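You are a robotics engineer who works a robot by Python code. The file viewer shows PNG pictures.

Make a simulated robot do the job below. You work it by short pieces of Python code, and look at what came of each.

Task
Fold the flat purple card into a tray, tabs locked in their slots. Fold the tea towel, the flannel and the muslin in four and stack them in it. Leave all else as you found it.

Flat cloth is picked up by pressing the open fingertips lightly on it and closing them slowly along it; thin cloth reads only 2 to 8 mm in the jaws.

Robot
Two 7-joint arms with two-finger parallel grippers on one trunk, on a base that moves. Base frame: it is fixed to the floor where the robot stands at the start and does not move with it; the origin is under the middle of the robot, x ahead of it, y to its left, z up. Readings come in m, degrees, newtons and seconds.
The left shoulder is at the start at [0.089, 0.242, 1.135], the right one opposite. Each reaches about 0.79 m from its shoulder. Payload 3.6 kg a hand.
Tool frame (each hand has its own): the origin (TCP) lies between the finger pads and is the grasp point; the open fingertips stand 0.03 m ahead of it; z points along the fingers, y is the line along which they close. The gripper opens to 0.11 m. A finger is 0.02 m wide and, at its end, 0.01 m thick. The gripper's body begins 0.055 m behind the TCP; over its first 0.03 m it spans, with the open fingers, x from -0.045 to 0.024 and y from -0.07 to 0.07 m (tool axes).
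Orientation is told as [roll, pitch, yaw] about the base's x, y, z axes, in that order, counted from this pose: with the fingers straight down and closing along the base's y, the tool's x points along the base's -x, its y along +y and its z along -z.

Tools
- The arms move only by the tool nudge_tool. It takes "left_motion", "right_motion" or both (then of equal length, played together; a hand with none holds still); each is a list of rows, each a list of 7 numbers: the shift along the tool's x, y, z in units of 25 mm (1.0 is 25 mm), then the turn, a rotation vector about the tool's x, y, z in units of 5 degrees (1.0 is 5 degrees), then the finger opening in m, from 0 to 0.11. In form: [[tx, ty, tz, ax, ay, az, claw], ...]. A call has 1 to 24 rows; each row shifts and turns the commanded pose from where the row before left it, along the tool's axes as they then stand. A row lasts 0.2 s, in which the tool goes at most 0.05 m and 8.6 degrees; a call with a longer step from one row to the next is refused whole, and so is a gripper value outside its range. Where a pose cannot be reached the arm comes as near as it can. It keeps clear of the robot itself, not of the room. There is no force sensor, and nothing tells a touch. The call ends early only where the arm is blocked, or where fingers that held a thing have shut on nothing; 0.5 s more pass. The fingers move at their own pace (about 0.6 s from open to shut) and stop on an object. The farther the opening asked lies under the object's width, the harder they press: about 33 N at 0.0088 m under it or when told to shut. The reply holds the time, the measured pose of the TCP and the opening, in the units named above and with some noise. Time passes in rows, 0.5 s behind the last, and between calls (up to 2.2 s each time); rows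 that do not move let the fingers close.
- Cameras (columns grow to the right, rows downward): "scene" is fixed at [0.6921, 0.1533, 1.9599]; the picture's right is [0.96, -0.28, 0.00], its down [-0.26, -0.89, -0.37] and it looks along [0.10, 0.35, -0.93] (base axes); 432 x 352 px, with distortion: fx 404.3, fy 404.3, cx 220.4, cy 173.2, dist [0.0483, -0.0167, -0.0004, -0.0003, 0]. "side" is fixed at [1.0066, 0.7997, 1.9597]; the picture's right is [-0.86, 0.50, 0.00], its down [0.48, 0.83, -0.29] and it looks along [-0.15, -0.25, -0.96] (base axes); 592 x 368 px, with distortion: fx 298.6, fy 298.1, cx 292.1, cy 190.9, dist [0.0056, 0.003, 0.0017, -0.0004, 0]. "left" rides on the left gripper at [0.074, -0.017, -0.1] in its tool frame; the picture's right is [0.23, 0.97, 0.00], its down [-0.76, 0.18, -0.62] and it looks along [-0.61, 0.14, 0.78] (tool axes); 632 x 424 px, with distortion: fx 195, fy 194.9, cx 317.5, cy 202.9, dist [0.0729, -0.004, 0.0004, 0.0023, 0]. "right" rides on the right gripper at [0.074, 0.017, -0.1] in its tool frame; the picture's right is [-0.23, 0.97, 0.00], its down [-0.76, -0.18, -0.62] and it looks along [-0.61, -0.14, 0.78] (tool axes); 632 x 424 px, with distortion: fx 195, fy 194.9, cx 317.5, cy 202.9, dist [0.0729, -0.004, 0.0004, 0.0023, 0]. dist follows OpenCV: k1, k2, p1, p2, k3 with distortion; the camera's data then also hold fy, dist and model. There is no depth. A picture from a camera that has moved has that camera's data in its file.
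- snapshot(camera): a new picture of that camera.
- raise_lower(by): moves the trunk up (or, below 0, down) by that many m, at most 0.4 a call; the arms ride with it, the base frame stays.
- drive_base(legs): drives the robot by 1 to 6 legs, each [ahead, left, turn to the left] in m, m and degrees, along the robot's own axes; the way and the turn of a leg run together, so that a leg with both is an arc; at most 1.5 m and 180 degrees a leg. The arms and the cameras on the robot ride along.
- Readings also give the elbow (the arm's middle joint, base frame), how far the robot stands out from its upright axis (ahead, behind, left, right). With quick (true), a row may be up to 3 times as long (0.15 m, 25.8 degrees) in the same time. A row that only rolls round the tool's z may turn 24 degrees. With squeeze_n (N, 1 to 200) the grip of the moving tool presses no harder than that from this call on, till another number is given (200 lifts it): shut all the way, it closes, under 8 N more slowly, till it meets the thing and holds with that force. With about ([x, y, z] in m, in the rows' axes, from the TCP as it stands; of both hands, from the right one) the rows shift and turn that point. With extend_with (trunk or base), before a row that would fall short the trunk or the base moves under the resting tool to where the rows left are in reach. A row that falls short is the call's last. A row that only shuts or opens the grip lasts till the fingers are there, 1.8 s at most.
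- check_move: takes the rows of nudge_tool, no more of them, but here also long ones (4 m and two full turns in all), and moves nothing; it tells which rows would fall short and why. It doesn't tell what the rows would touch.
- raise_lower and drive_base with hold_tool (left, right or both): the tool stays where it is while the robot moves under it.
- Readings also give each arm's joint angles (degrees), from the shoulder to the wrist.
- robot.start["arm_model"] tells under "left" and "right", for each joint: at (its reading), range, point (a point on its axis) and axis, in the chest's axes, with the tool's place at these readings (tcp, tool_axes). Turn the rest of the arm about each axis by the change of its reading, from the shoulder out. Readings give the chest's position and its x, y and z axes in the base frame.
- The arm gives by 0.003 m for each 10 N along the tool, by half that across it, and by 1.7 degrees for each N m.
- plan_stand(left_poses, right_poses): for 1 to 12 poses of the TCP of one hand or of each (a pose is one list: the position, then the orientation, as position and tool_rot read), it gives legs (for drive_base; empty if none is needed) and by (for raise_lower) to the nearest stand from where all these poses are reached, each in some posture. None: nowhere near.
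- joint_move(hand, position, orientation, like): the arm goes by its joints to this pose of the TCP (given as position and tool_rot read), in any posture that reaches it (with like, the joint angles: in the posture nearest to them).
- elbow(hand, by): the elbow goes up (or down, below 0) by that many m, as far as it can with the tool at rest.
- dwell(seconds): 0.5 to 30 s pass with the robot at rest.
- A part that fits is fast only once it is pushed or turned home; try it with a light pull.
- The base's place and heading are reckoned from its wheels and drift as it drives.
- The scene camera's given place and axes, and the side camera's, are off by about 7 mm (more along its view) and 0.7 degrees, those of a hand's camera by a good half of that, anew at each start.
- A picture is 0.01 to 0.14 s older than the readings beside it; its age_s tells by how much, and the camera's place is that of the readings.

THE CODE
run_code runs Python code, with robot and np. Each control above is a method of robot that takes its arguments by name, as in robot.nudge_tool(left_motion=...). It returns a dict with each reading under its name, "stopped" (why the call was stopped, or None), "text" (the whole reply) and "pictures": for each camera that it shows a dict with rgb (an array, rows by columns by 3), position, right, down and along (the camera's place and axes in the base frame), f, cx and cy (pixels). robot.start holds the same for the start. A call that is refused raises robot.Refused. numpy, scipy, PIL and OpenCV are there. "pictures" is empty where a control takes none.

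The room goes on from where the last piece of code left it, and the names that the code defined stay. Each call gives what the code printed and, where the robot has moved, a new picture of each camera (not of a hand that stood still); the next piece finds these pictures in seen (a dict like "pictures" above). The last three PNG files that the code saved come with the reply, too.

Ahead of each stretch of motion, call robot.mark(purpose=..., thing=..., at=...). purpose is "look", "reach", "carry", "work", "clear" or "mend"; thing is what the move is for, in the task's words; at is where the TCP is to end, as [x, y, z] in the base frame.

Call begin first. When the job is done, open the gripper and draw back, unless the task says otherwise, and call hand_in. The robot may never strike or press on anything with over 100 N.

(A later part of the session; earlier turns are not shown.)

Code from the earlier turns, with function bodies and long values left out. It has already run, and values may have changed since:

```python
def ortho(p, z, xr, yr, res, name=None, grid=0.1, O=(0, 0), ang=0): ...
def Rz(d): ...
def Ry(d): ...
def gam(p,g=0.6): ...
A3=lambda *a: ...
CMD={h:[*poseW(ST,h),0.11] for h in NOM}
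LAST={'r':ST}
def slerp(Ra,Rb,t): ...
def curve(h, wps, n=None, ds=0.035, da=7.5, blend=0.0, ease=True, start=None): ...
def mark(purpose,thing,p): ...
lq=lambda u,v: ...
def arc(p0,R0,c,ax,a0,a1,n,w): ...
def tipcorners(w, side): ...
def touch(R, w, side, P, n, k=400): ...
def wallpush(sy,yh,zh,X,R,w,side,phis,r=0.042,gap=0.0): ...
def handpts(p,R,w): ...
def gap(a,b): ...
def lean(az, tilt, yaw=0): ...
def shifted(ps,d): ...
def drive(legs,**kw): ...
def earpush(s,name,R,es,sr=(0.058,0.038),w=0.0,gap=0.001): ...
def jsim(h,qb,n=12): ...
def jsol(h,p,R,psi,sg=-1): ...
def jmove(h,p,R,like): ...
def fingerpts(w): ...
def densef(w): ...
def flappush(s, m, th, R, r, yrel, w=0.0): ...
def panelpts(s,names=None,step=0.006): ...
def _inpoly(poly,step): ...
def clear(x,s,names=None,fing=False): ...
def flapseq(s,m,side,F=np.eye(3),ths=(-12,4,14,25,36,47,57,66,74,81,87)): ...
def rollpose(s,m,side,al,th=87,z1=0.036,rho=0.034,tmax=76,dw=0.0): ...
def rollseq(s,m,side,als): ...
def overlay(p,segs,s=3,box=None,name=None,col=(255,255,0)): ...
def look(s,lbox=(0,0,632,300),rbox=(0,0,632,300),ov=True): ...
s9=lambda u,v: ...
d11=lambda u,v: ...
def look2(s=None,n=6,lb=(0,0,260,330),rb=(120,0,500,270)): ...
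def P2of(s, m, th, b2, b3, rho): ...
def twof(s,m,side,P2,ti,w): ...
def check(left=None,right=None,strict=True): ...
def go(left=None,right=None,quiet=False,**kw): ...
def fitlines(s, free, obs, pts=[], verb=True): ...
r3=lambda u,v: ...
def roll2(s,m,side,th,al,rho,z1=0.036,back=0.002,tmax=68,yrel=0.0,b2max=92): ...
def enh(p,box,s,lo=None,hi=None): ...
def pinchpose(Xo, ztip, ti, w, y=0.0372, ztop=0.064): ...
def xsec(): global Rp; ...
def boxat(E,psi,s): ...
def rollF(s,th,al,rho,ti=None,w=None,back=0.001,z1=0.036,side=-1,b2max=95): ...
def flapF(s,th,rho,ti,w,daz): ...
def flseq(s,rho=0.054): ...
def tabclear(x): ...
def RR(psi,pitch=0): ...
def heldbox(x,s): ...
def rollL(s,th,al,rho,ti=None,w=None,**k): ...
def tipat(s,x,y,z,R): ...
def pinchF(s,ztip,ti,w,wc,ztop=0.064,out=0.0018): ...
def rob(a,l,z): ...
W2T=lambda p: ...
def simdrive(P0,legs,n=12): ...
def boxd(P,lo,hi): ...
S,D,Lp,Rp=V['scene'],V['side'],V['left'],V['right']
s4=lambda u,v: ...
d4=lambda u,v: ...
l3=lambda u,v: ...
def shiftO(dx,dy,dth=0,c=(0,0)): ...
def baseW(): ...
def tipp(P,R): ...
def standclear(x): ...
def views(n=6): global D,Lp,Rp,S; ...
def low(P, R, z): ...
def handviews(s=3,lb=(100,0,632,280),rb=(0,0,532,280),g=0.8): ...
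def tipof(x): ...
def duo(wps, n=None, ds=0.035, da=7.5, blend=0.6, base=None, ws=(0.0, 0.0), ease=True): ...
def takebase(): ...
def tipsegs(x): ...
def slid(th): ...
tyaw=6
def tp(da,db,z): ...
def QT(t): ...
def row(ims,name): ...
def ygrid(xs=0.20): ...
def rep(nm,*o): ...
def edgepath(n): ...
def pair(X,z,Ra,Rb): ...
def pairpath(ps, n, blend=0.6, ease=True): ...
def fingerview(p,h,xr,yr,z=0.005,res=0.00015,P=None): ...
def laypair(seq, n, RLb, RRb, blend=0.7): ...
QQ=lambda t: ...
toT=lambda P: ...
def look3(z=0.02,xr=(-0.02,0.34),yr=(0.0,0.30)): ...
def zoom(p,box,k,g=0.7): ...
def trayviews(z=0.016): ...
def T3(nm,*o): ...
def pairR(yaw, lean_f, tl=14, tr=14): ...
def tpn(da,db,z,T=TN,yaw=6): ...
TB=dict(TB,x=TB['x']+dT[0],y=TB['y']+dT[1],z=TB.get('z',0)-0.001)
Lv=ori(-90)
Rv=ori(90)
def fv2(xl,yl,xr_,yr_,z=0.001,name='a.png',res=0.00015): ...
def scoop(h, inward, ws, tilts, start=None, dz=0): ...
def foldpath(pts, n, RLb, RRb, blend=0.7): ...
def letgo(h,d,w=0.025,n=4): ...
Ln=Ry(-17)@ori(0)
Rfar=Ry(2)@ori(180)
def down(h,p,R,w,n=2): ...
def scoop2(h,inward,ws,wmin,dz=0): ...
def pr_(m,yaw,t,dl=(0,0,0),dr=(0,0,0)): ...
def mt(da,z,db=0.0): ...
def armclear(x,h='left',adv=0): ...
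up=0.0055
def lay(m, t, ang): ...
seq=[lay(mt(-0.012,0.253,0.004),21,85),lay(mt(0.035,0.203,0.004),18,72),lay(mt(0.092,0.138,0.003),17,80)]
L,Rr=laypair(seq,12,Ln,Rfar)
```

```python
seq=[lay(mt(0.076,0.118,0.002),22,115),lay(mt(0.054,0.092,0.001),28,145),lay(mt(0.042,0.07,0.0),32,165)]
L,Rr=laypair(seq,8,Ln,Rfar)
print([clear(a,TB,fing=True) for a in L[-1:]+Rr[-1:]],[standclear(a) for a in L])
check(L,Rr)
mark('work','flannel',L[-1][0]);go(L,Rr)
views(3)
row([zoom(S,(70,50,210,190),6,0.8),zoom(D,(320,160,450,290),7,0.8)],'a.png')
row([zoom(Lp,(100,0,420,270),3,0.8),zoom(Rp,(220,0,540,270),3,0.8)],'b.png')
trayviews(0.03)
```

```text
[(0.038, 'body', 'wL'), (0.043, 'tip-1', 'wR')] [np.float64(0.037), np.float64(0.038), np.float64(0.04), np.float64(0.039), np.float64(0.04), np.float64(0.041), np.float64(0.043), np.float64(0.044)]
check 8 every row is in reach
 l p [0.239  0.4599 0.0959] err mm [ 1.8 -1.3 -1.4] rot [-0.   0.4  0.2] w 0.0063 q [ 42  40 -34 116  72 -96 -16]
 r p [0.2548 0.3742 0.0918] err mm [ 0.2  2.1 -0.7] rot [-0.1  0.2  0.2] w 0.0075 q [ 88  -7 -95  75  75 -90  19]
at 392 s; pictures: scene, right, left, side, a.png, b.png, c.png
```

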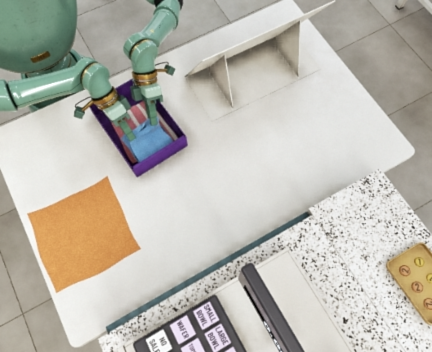

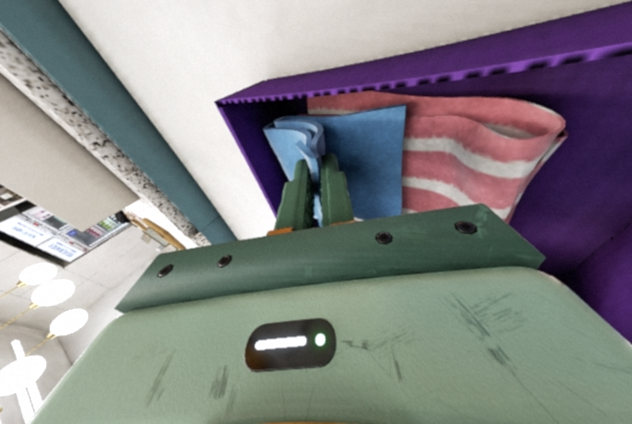

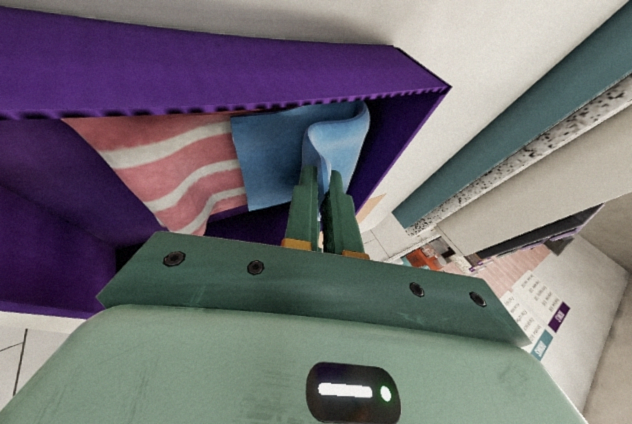

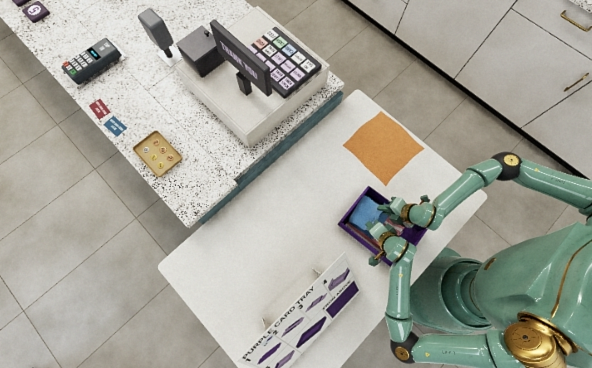

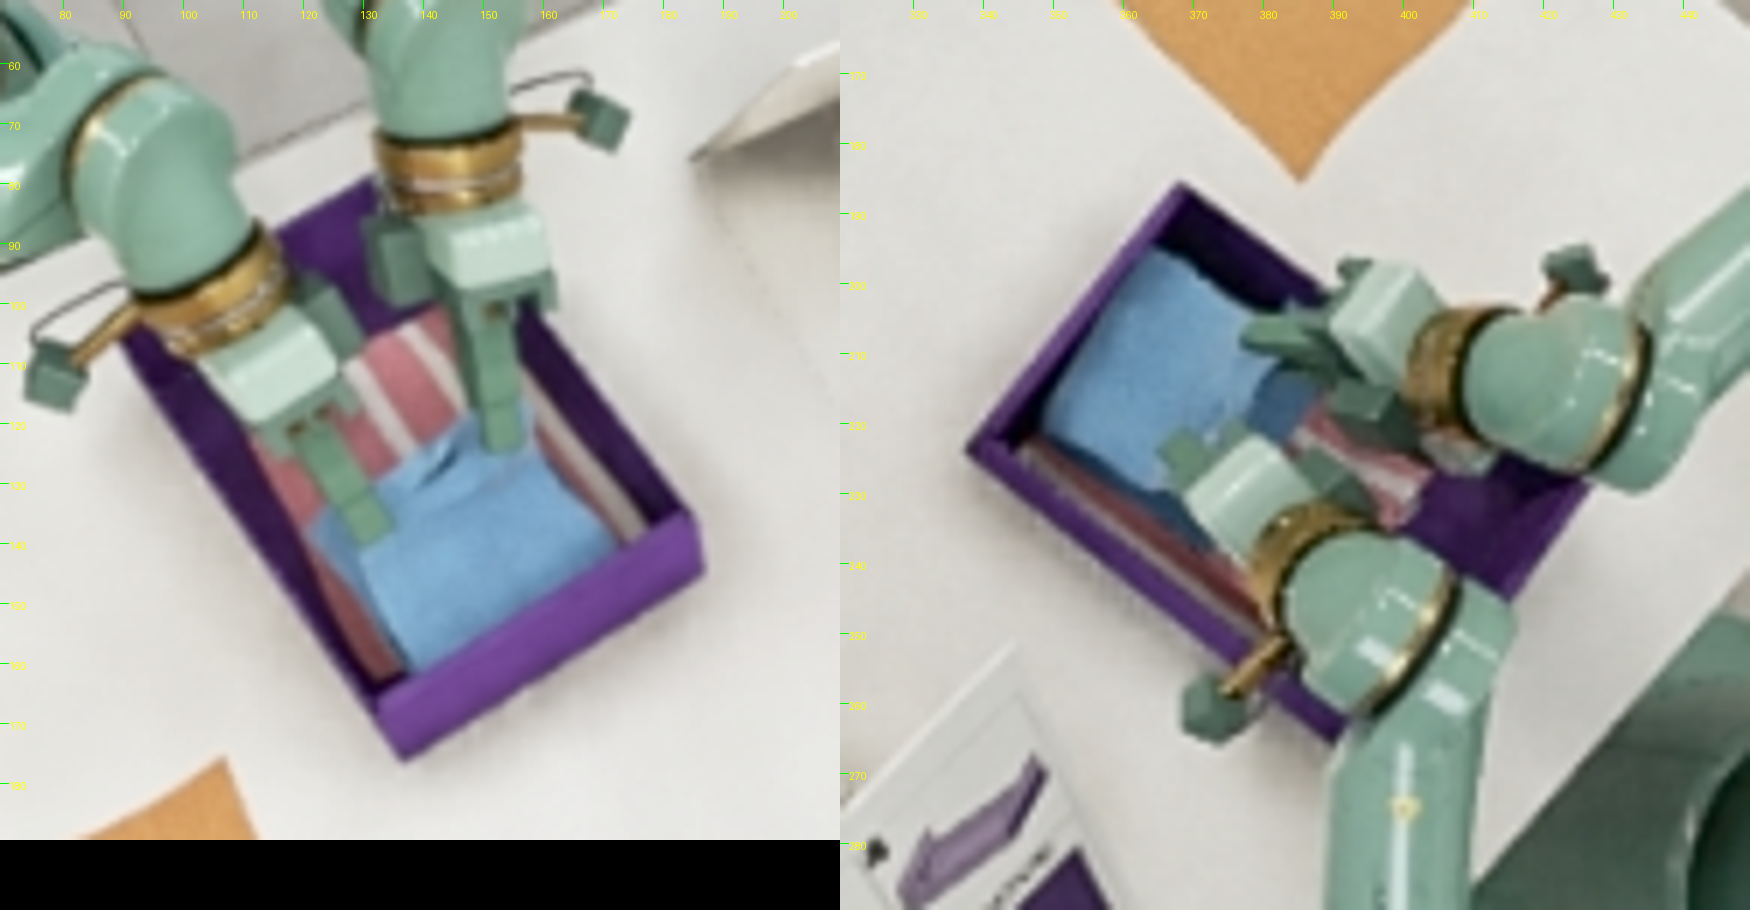

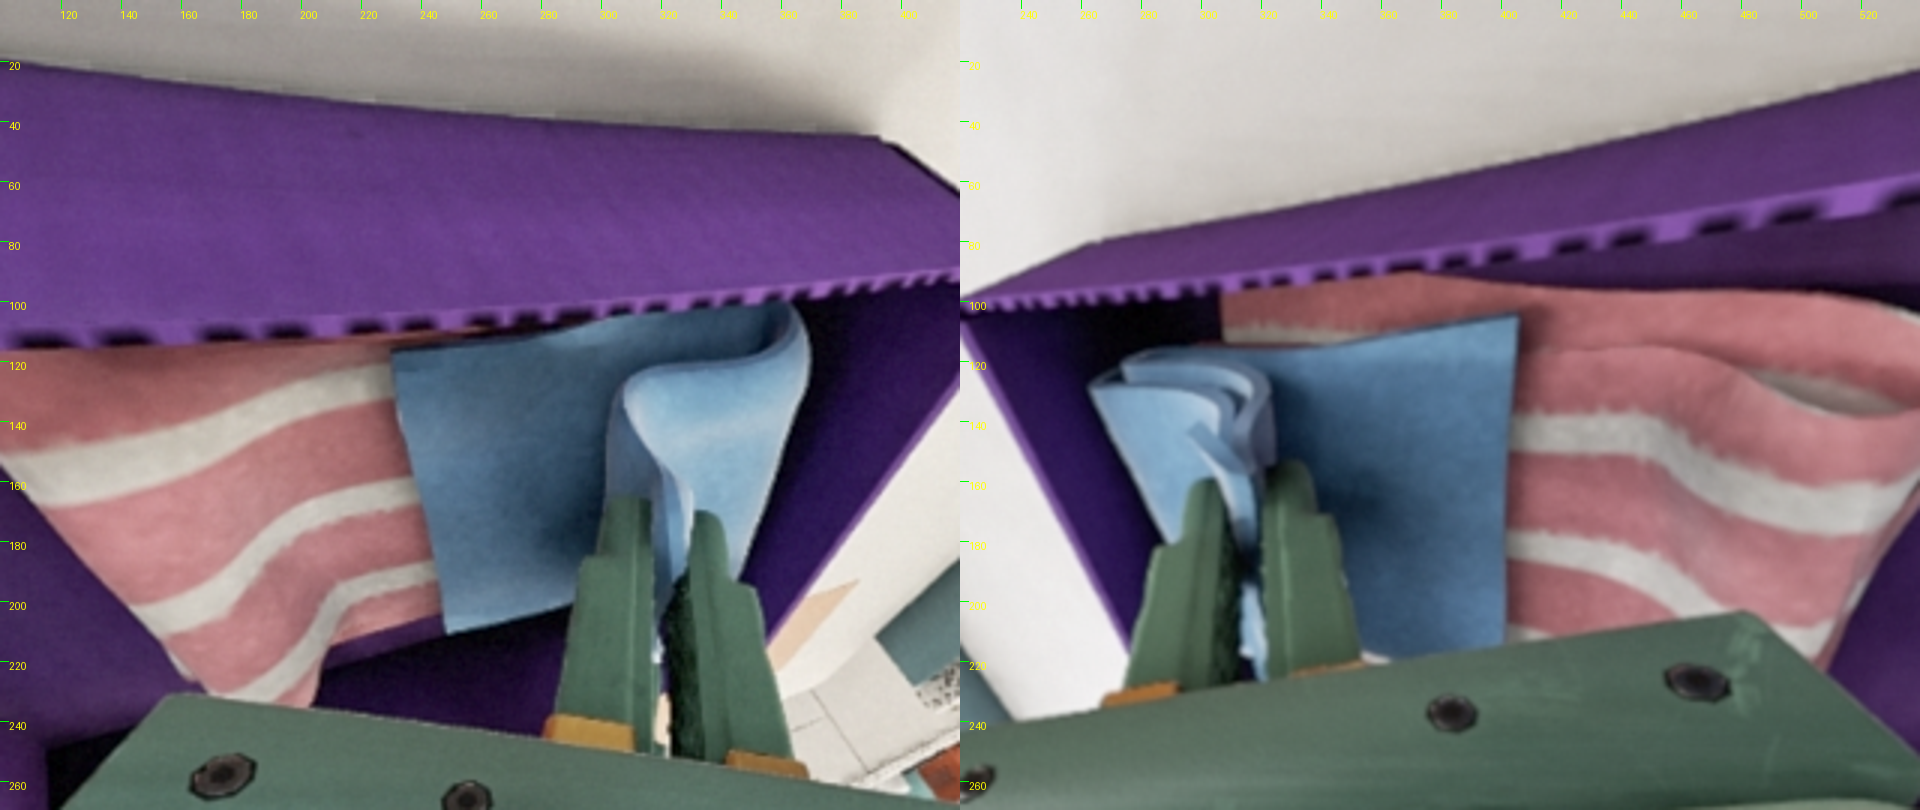

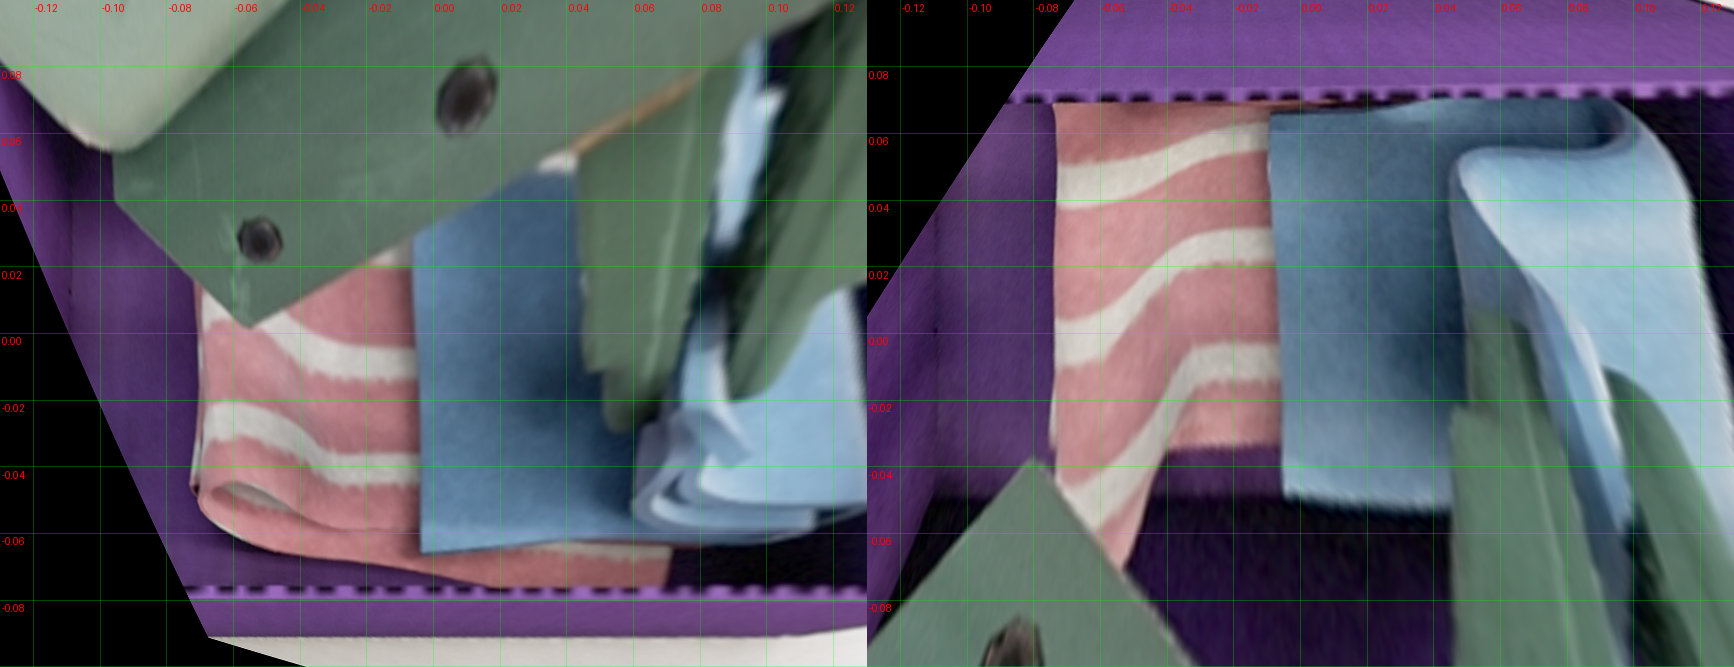

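```python
seq=[lay(mt(0.021,0.046,0.0),34,175)]
L,Rr=laypair(seq,4,Ln,Rfar)
print([clear(a,TB,fing=True) for a in L[-1:]+Rr[-1:]])
d=Rz(tyaw)@A3([-0.05,0,0.05])
def letgo2(h,start,d,w=0.028):
    p,R,_=start;d=A3(d)
    return [[p+d*A3([0.08,0.08,0.03]),R,w*0.65],[p+d*A3([0.25,0.25,0.08]),R,w],[p+d*A3([0.6,0.6,0.35]),R,w],[p+d*A3([0.9,0.9,0.75]),R,w],[p+d,R,w]]
L2=letgo2('left',L[-1],d);R2=letgo2('right',Rr[-1],d)
print([clear(a,TB,fing=True)[0] for a in L2+R2])
check(L+L2,Rr+R2)
mark('work','flannel',L[-1][0]);go(L,Rr)
views(2)
row([zoom(Lp,(100,40,420,270),3,0.8),zoom(Rp,(220,40,540,270),3,0.8)],'b.png')
```

```text
[(0.011, 'body', 'wL'), (0.029, 'body', 'wR')]
[0.012, 0.014, 0.028, 0.041, 0.046, 0.029, 0.029, 0.04, 0.043, 0.045]
check 9 every row is in reach
 l p [0.2171 0.457  0.0705] err mm [ 1.7 -1.8 -1.3] rot [-0.1  0.1 -0. ] w 0.0063 q [ 35  42 -33 120  64 -90 -17]
 r p [0.2335 0.3712 0.0678] err mm [ 0.6  1.4 -1.1] rot [0.  0.  0.3] w 0.0075 q [ 86  -6 -98  80  69 -91  26]
at 393 s; pictures: scene, right, left, side, b.png
```

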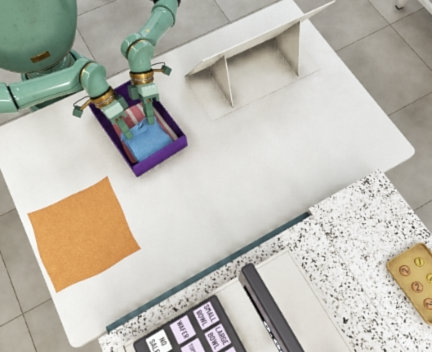

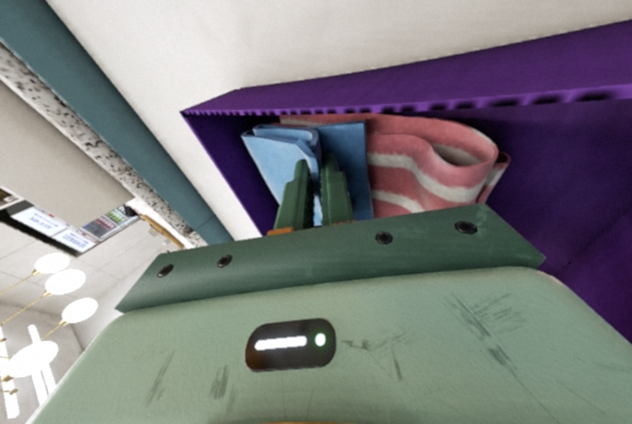

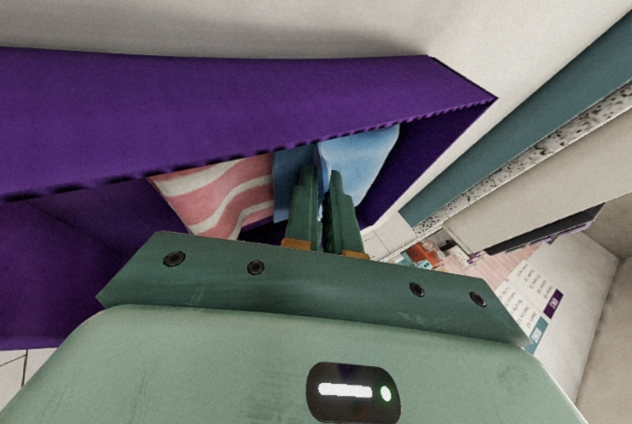

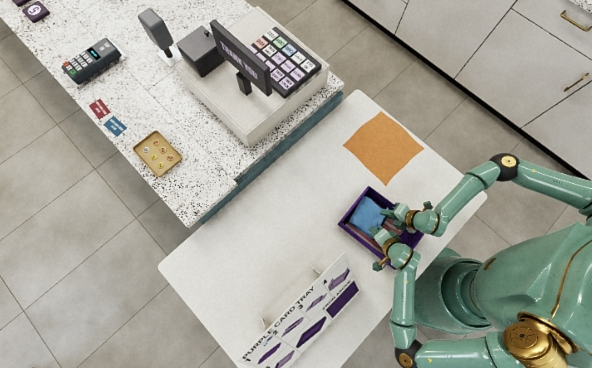

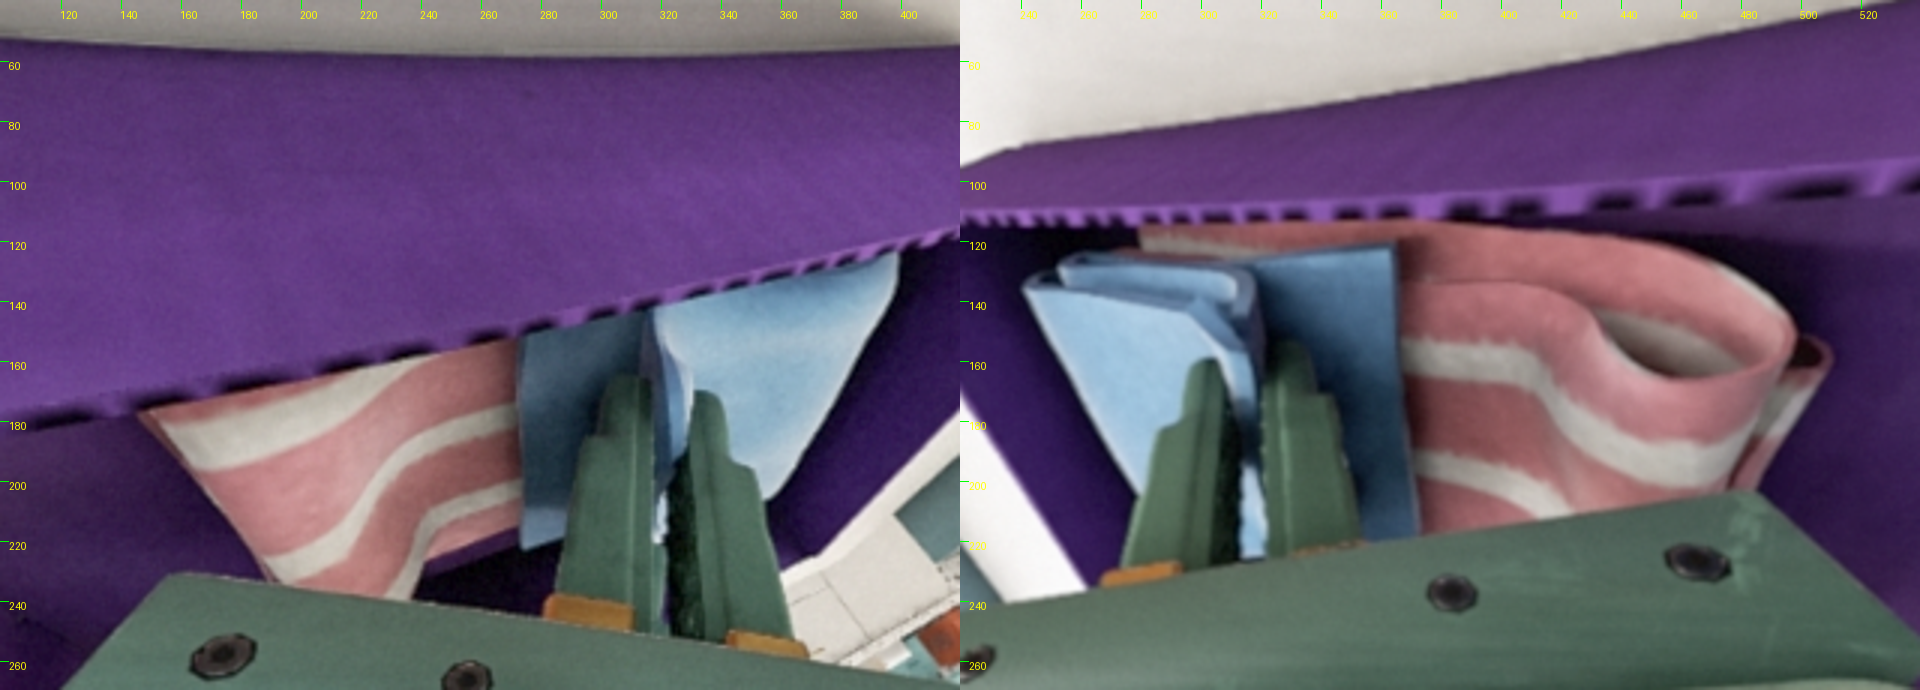

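```python
mark('clear','flannel',L2[-1][0]);go(L2,R2)
views(4)
row([zoom(S,(70,50,210,190),6,0.8),zoom(D,(320,160,450,290),7,0.8)],'a.png')
row([zoom(Lp,(180,0,500,270),3,0.8),zoom(Rp,(130,0,450,270),3,0.8)],'b.png')
trayviews(0.035)
```

```text
l p [0.1666 0.4528 0.1209] err mm [ 0.9 -0.8 -0.9] rot [ 0.  -0.  -0.1] w 0.0285 q [  36   47  -32  134   72 -101   -4]
 r p [0.1835 0.3661 0.1189] err mm [0.2 1.6 0. ] rot [0.1 0.  0.3] w 0.0285 q [  91   -4  -96   95   79 -104   39]
at 394 s; pictures: scene, right, left, side, a.png, b.png, c.png
```

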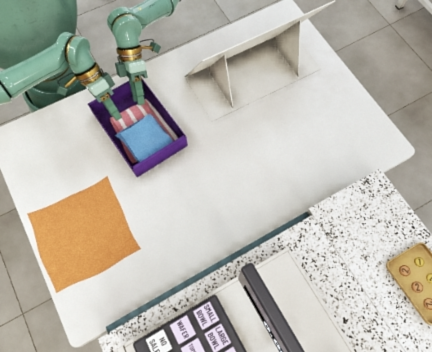

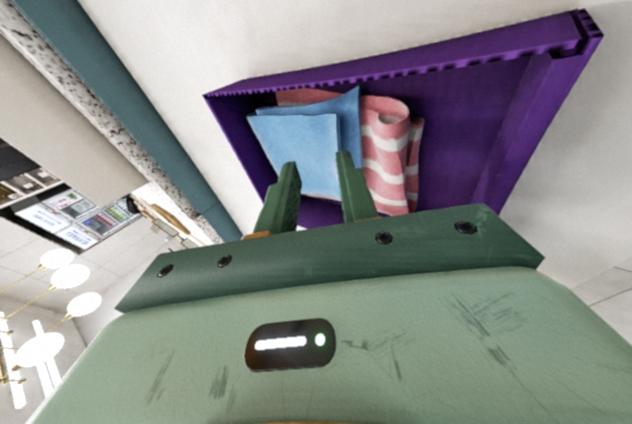

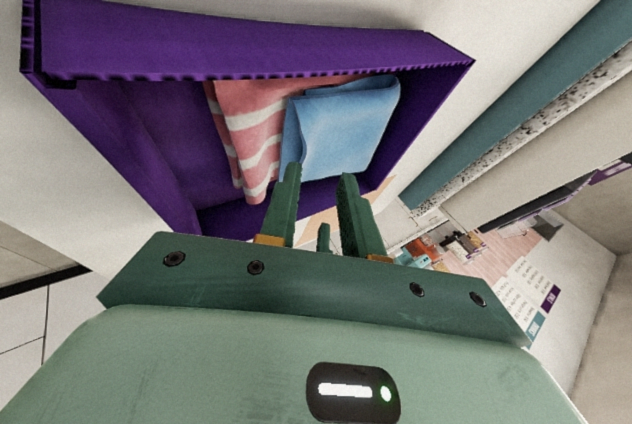

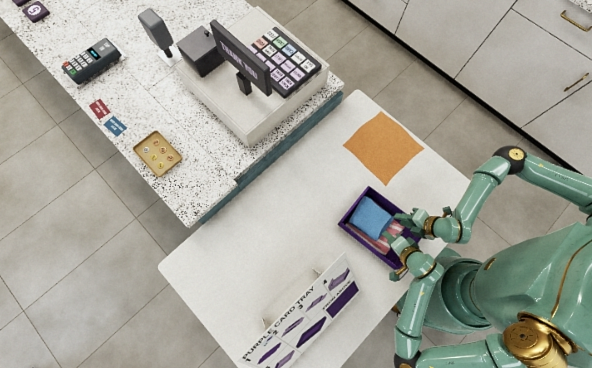

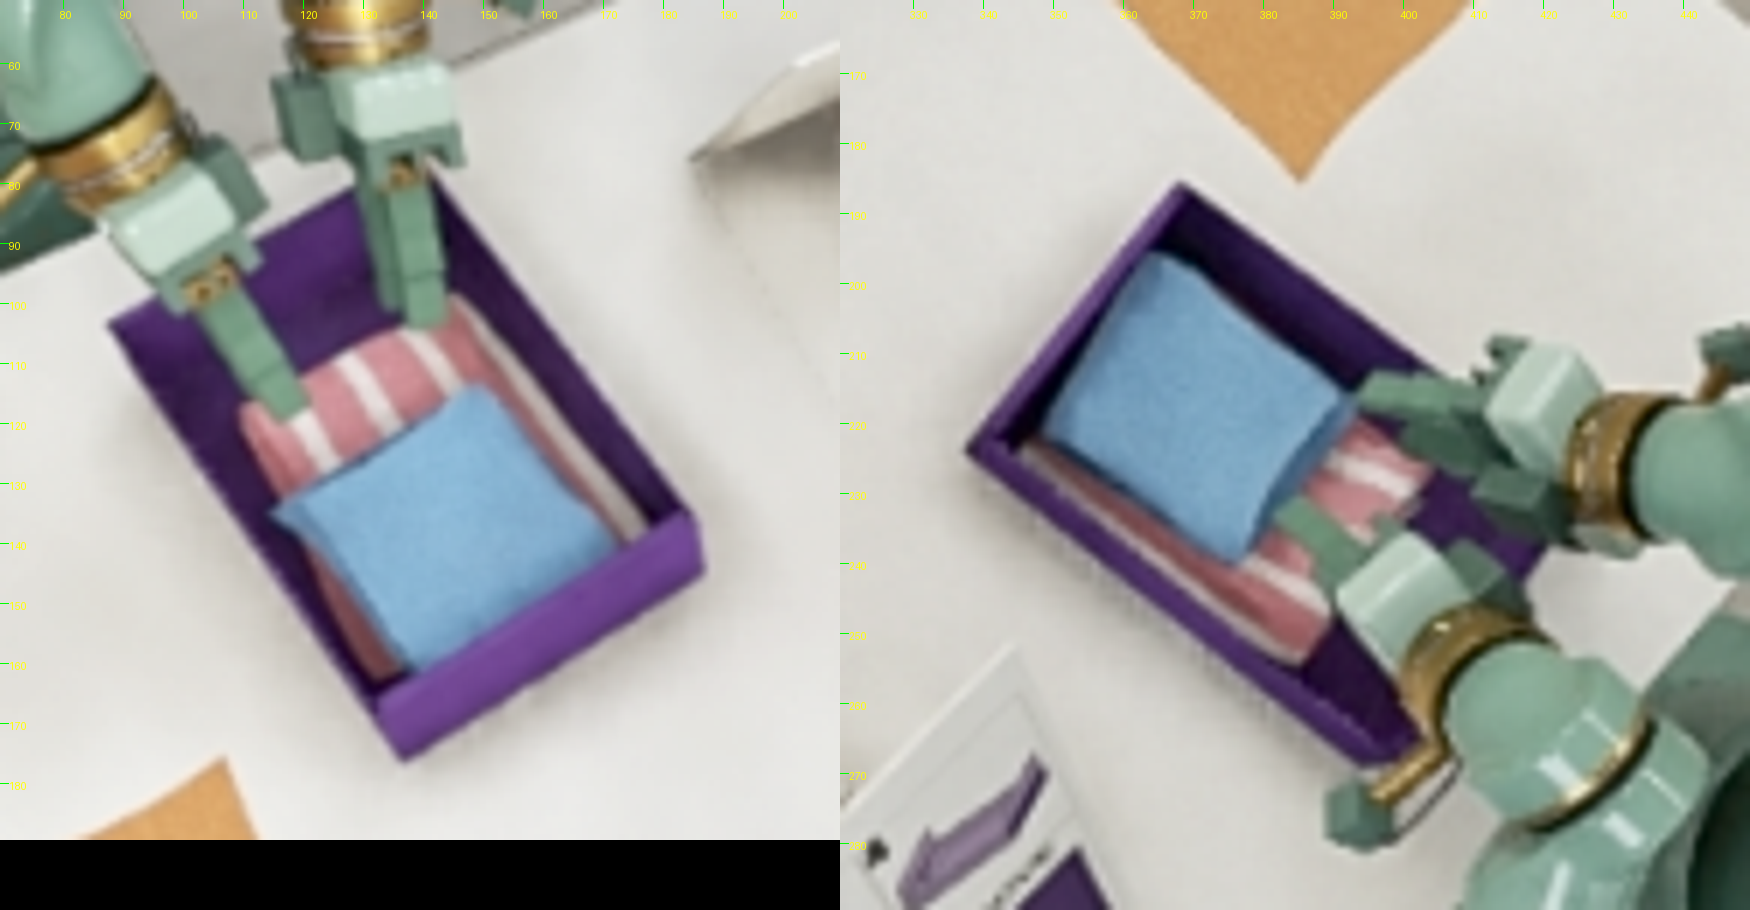

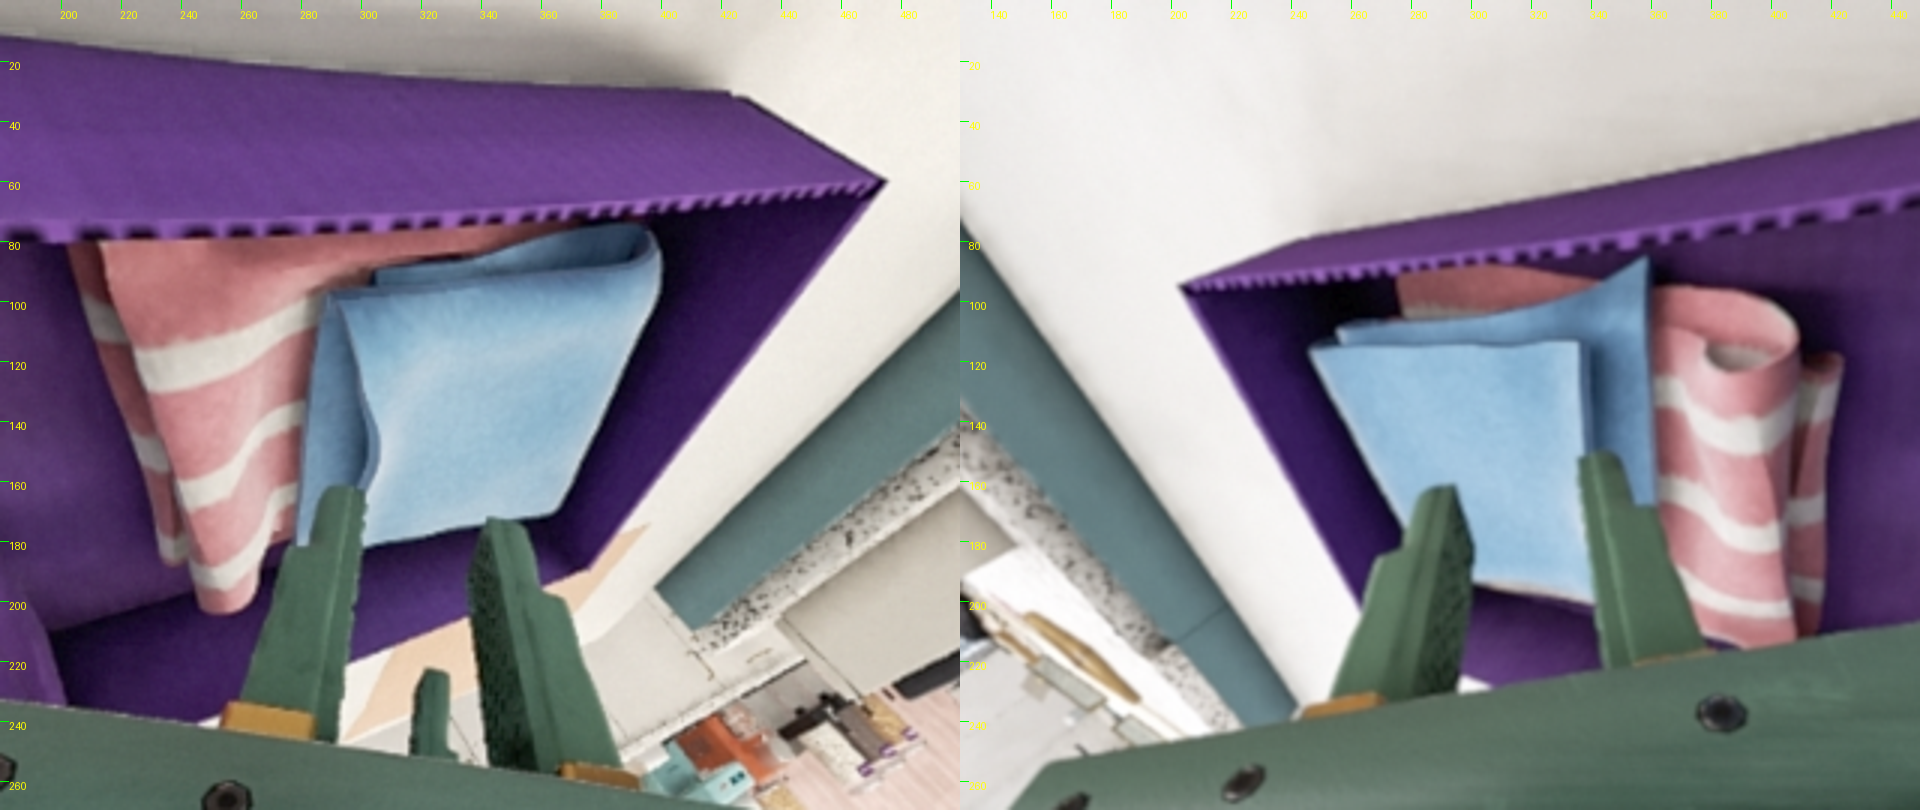

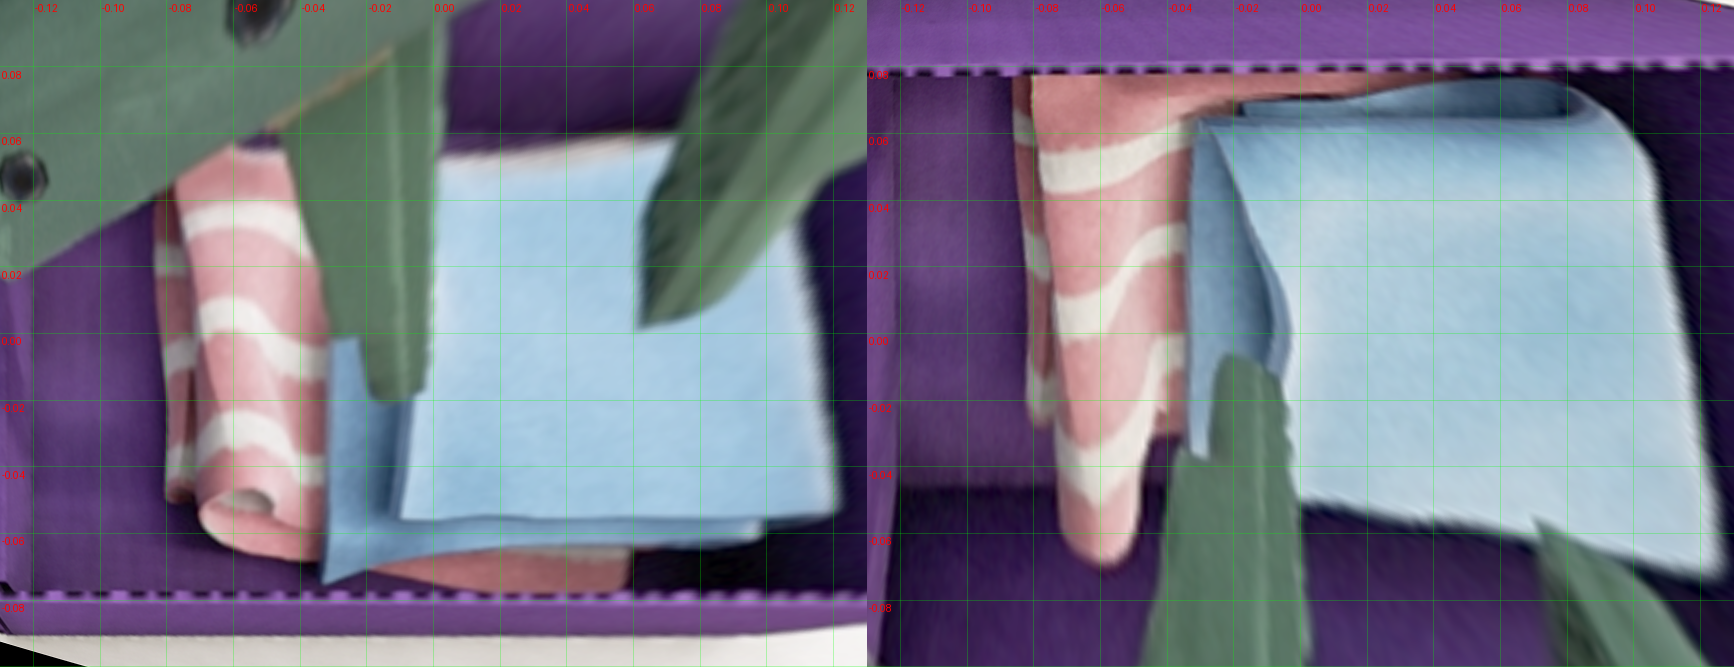

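```python
mL=slerp(CMD['left'][1],Lv,0.6);mR=slerp(CMD['right'][1],Rv,0.45)
L=curve('left',[(tipp((0.235,0.335,0.115),mL),mL,0.036),(tipp((0.272,0.255,0.085),Lv),Lv,0.04),(tipp((0.279,0.243,0.04),Lv),Lv,0.04)],n=13,blend=0.8)
Rr=curve('right',[(tipp((0.22,0.24,0.115),mR),mR,0.036),(tipp((0.279,0.025,0.04),Rv),Rv,0.04)],n=13,blend=0.8)
print([round(float(gap(a,b)),3) for a,b in zip(L,Rr)])
print([clear(a,TB,fing=True)[0] for a in L],[clear(a,TB,fing=True)[0] for a in Rr],[round(float(np.linalg.norm(a[0]-b[0])),3) for a,b in zip(Rr,Rr[1:])])
check(L,Rr)
print({k:v for k,v in LAST['r'].items() if 'stand' in k or 'robot' in k})
```

```text
[0.031, 0.035, 0.04, 0.046, 0.053, 0.059, 0.067, 0.073, 0.08, 0.088, 0.1, 0.117, 0.128]
[0.056, 0.075, 0.079, 0.063, 0.05, 0.041, 0.036, 0.031, 0.036, 0.047, 0.056, 0.064, 0.067] [0.032, 0.022, 0.031, 0.054, 0.08, 0.104, 0.13, 0.157, 0.182, 0.201, 0.223, 0.247, 0.259] [0.031, 0.031, 0.031, 0.03, 0.03, 0.031, 0.031, 0.031, 0.031, 0.031, 0.031, 0.015]
check 13 every row is in reach
{'robot x, y, heading': [0.3272, 1.2807, -77.3], 'stands out': [0.52, 0.31, 0.54, 0.3]}
at 394 s; pictures: scene, side
```

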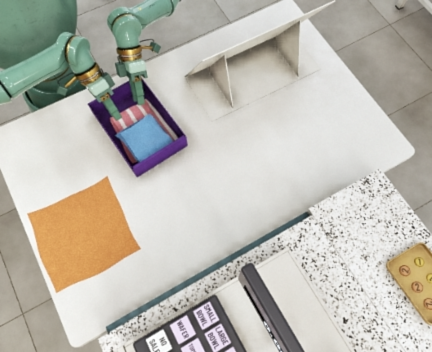

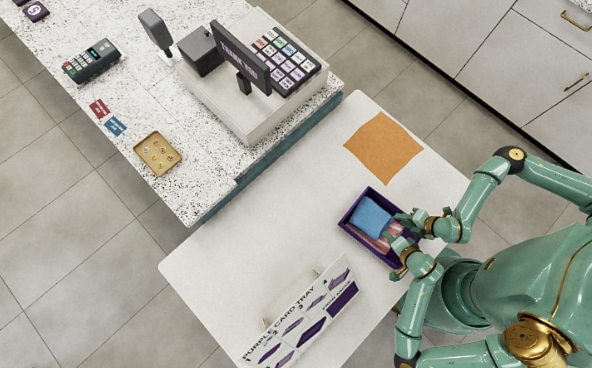

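```python
mark('reach','muslin',L[-1][0]+A3([0.04,0,0]));go(L,Rr,quiet=True)
r=drive([[0.04,0,0]])
views(4)
fv2((0.27,0.37),(0.19,0.29),(0.27,0.37),(-0.02,0.08),0.0005)
row([ortho(gam(S,0.8),0.0,(0.0,0.6),(-0.05,0.6),0.001,None,0.05),ortho(gam(D,0.8),0.0,(0.0,0.6),(-0.05,0.6),0.001,None,0.05)],'b.png')
```

```text
[0.3345, 1.2402, -77.5] None
 l p [0.3201 0.2422 0.0695] err mm [-0.1  2.  -0.5] rot [-0.1  0.   0.2] w 0.0405 q [  75   -6  -58   53   92 -123    0]
 r p [0.3197 0.0273 0.0704] err mm [0.3 5.2 0.4] rot [-0.  -0.2  0.3] w 0.0405 q [  86   38  -85   82  110 -102  -13]
at 399 s; pictures: scene, right, left, side, a.png, b.png
```

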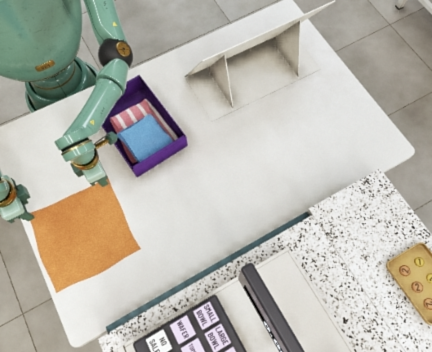

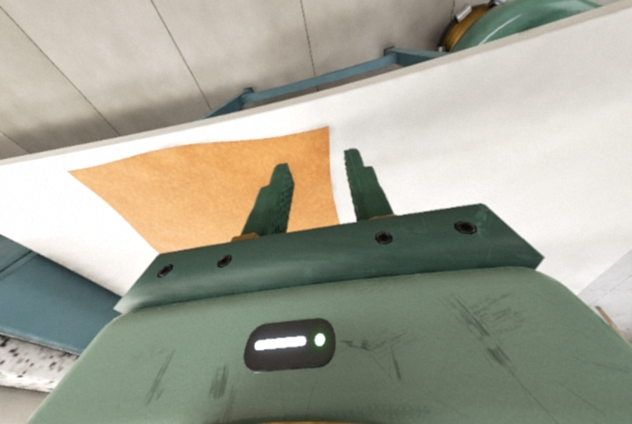

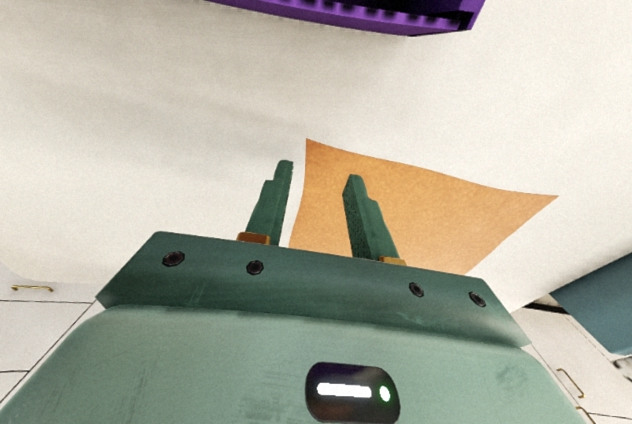

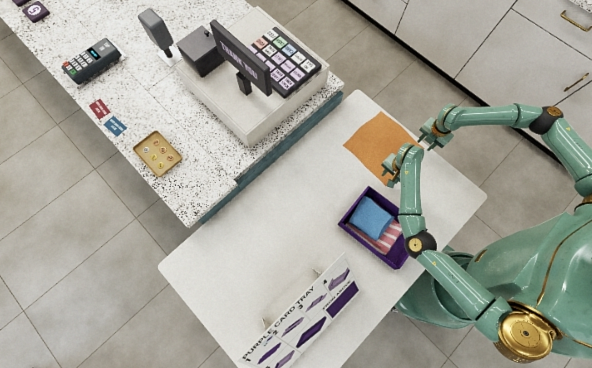

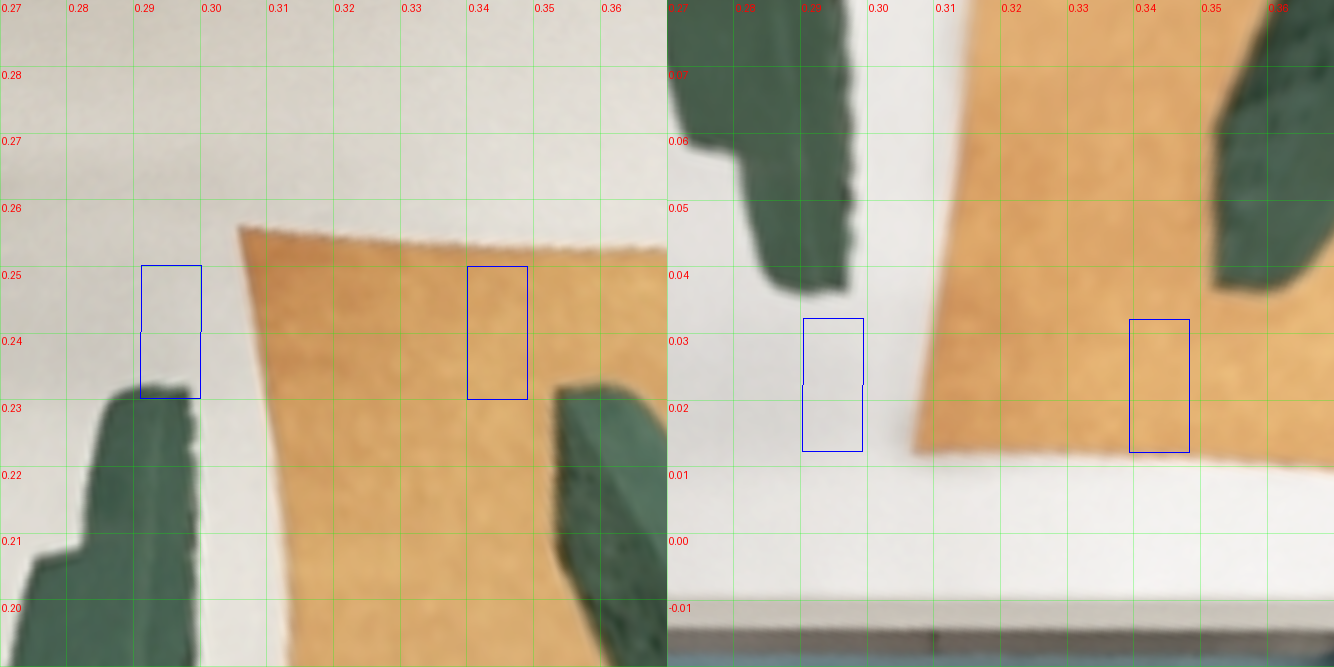

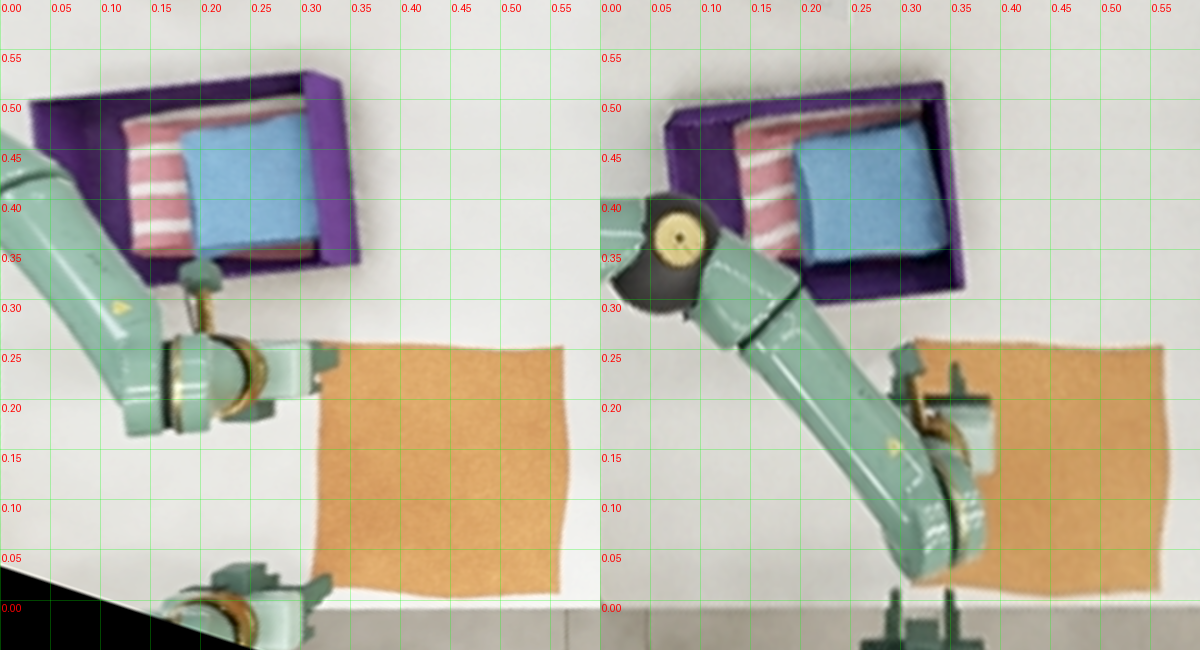

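```python
CMD['left'][0]=CMD['left'][0]+A3([0,0.002,-0.0005]);CMD['right'][0]=CMD['right'][0]+A3([0.0003,0.005,0.0004])
Lt=Ry(-1.2)@Lv;Rt=Ry(-1.2)@Rv
pl=low((0.323,0.2415,0),Lt,0.003);pr=low((0.324,0.0255,0),Rt,0.0015)
L=down('left',pl,Lt,0.04);Rr=down('right',pr,Rt,0.04)
mark('reach','muslin',pl);go(L,Rr)
views(4)
fv2((0.27,0.37),(0.19,0.29),(0.27,0.37),(-0.02,0.08),0.0005)
```

```text
l p [0.3226 0.2415 0.033 ] err mm [ 0.2  0.  -0.2] rot [-0.1  0.2  0.1] w 0.0405 q [  72   -6  -59   50   85 -115   -6]
 r p [0.324  0.0253 0.0314] err mm [ 0.6 -0.2 -0.3] rot [ 0.  -0.4  0.2] w 0.0405 q [ 81  36 -84  79 104 -96 -17]
at 400 s; pictures: scene, right, left, side, a.png
```

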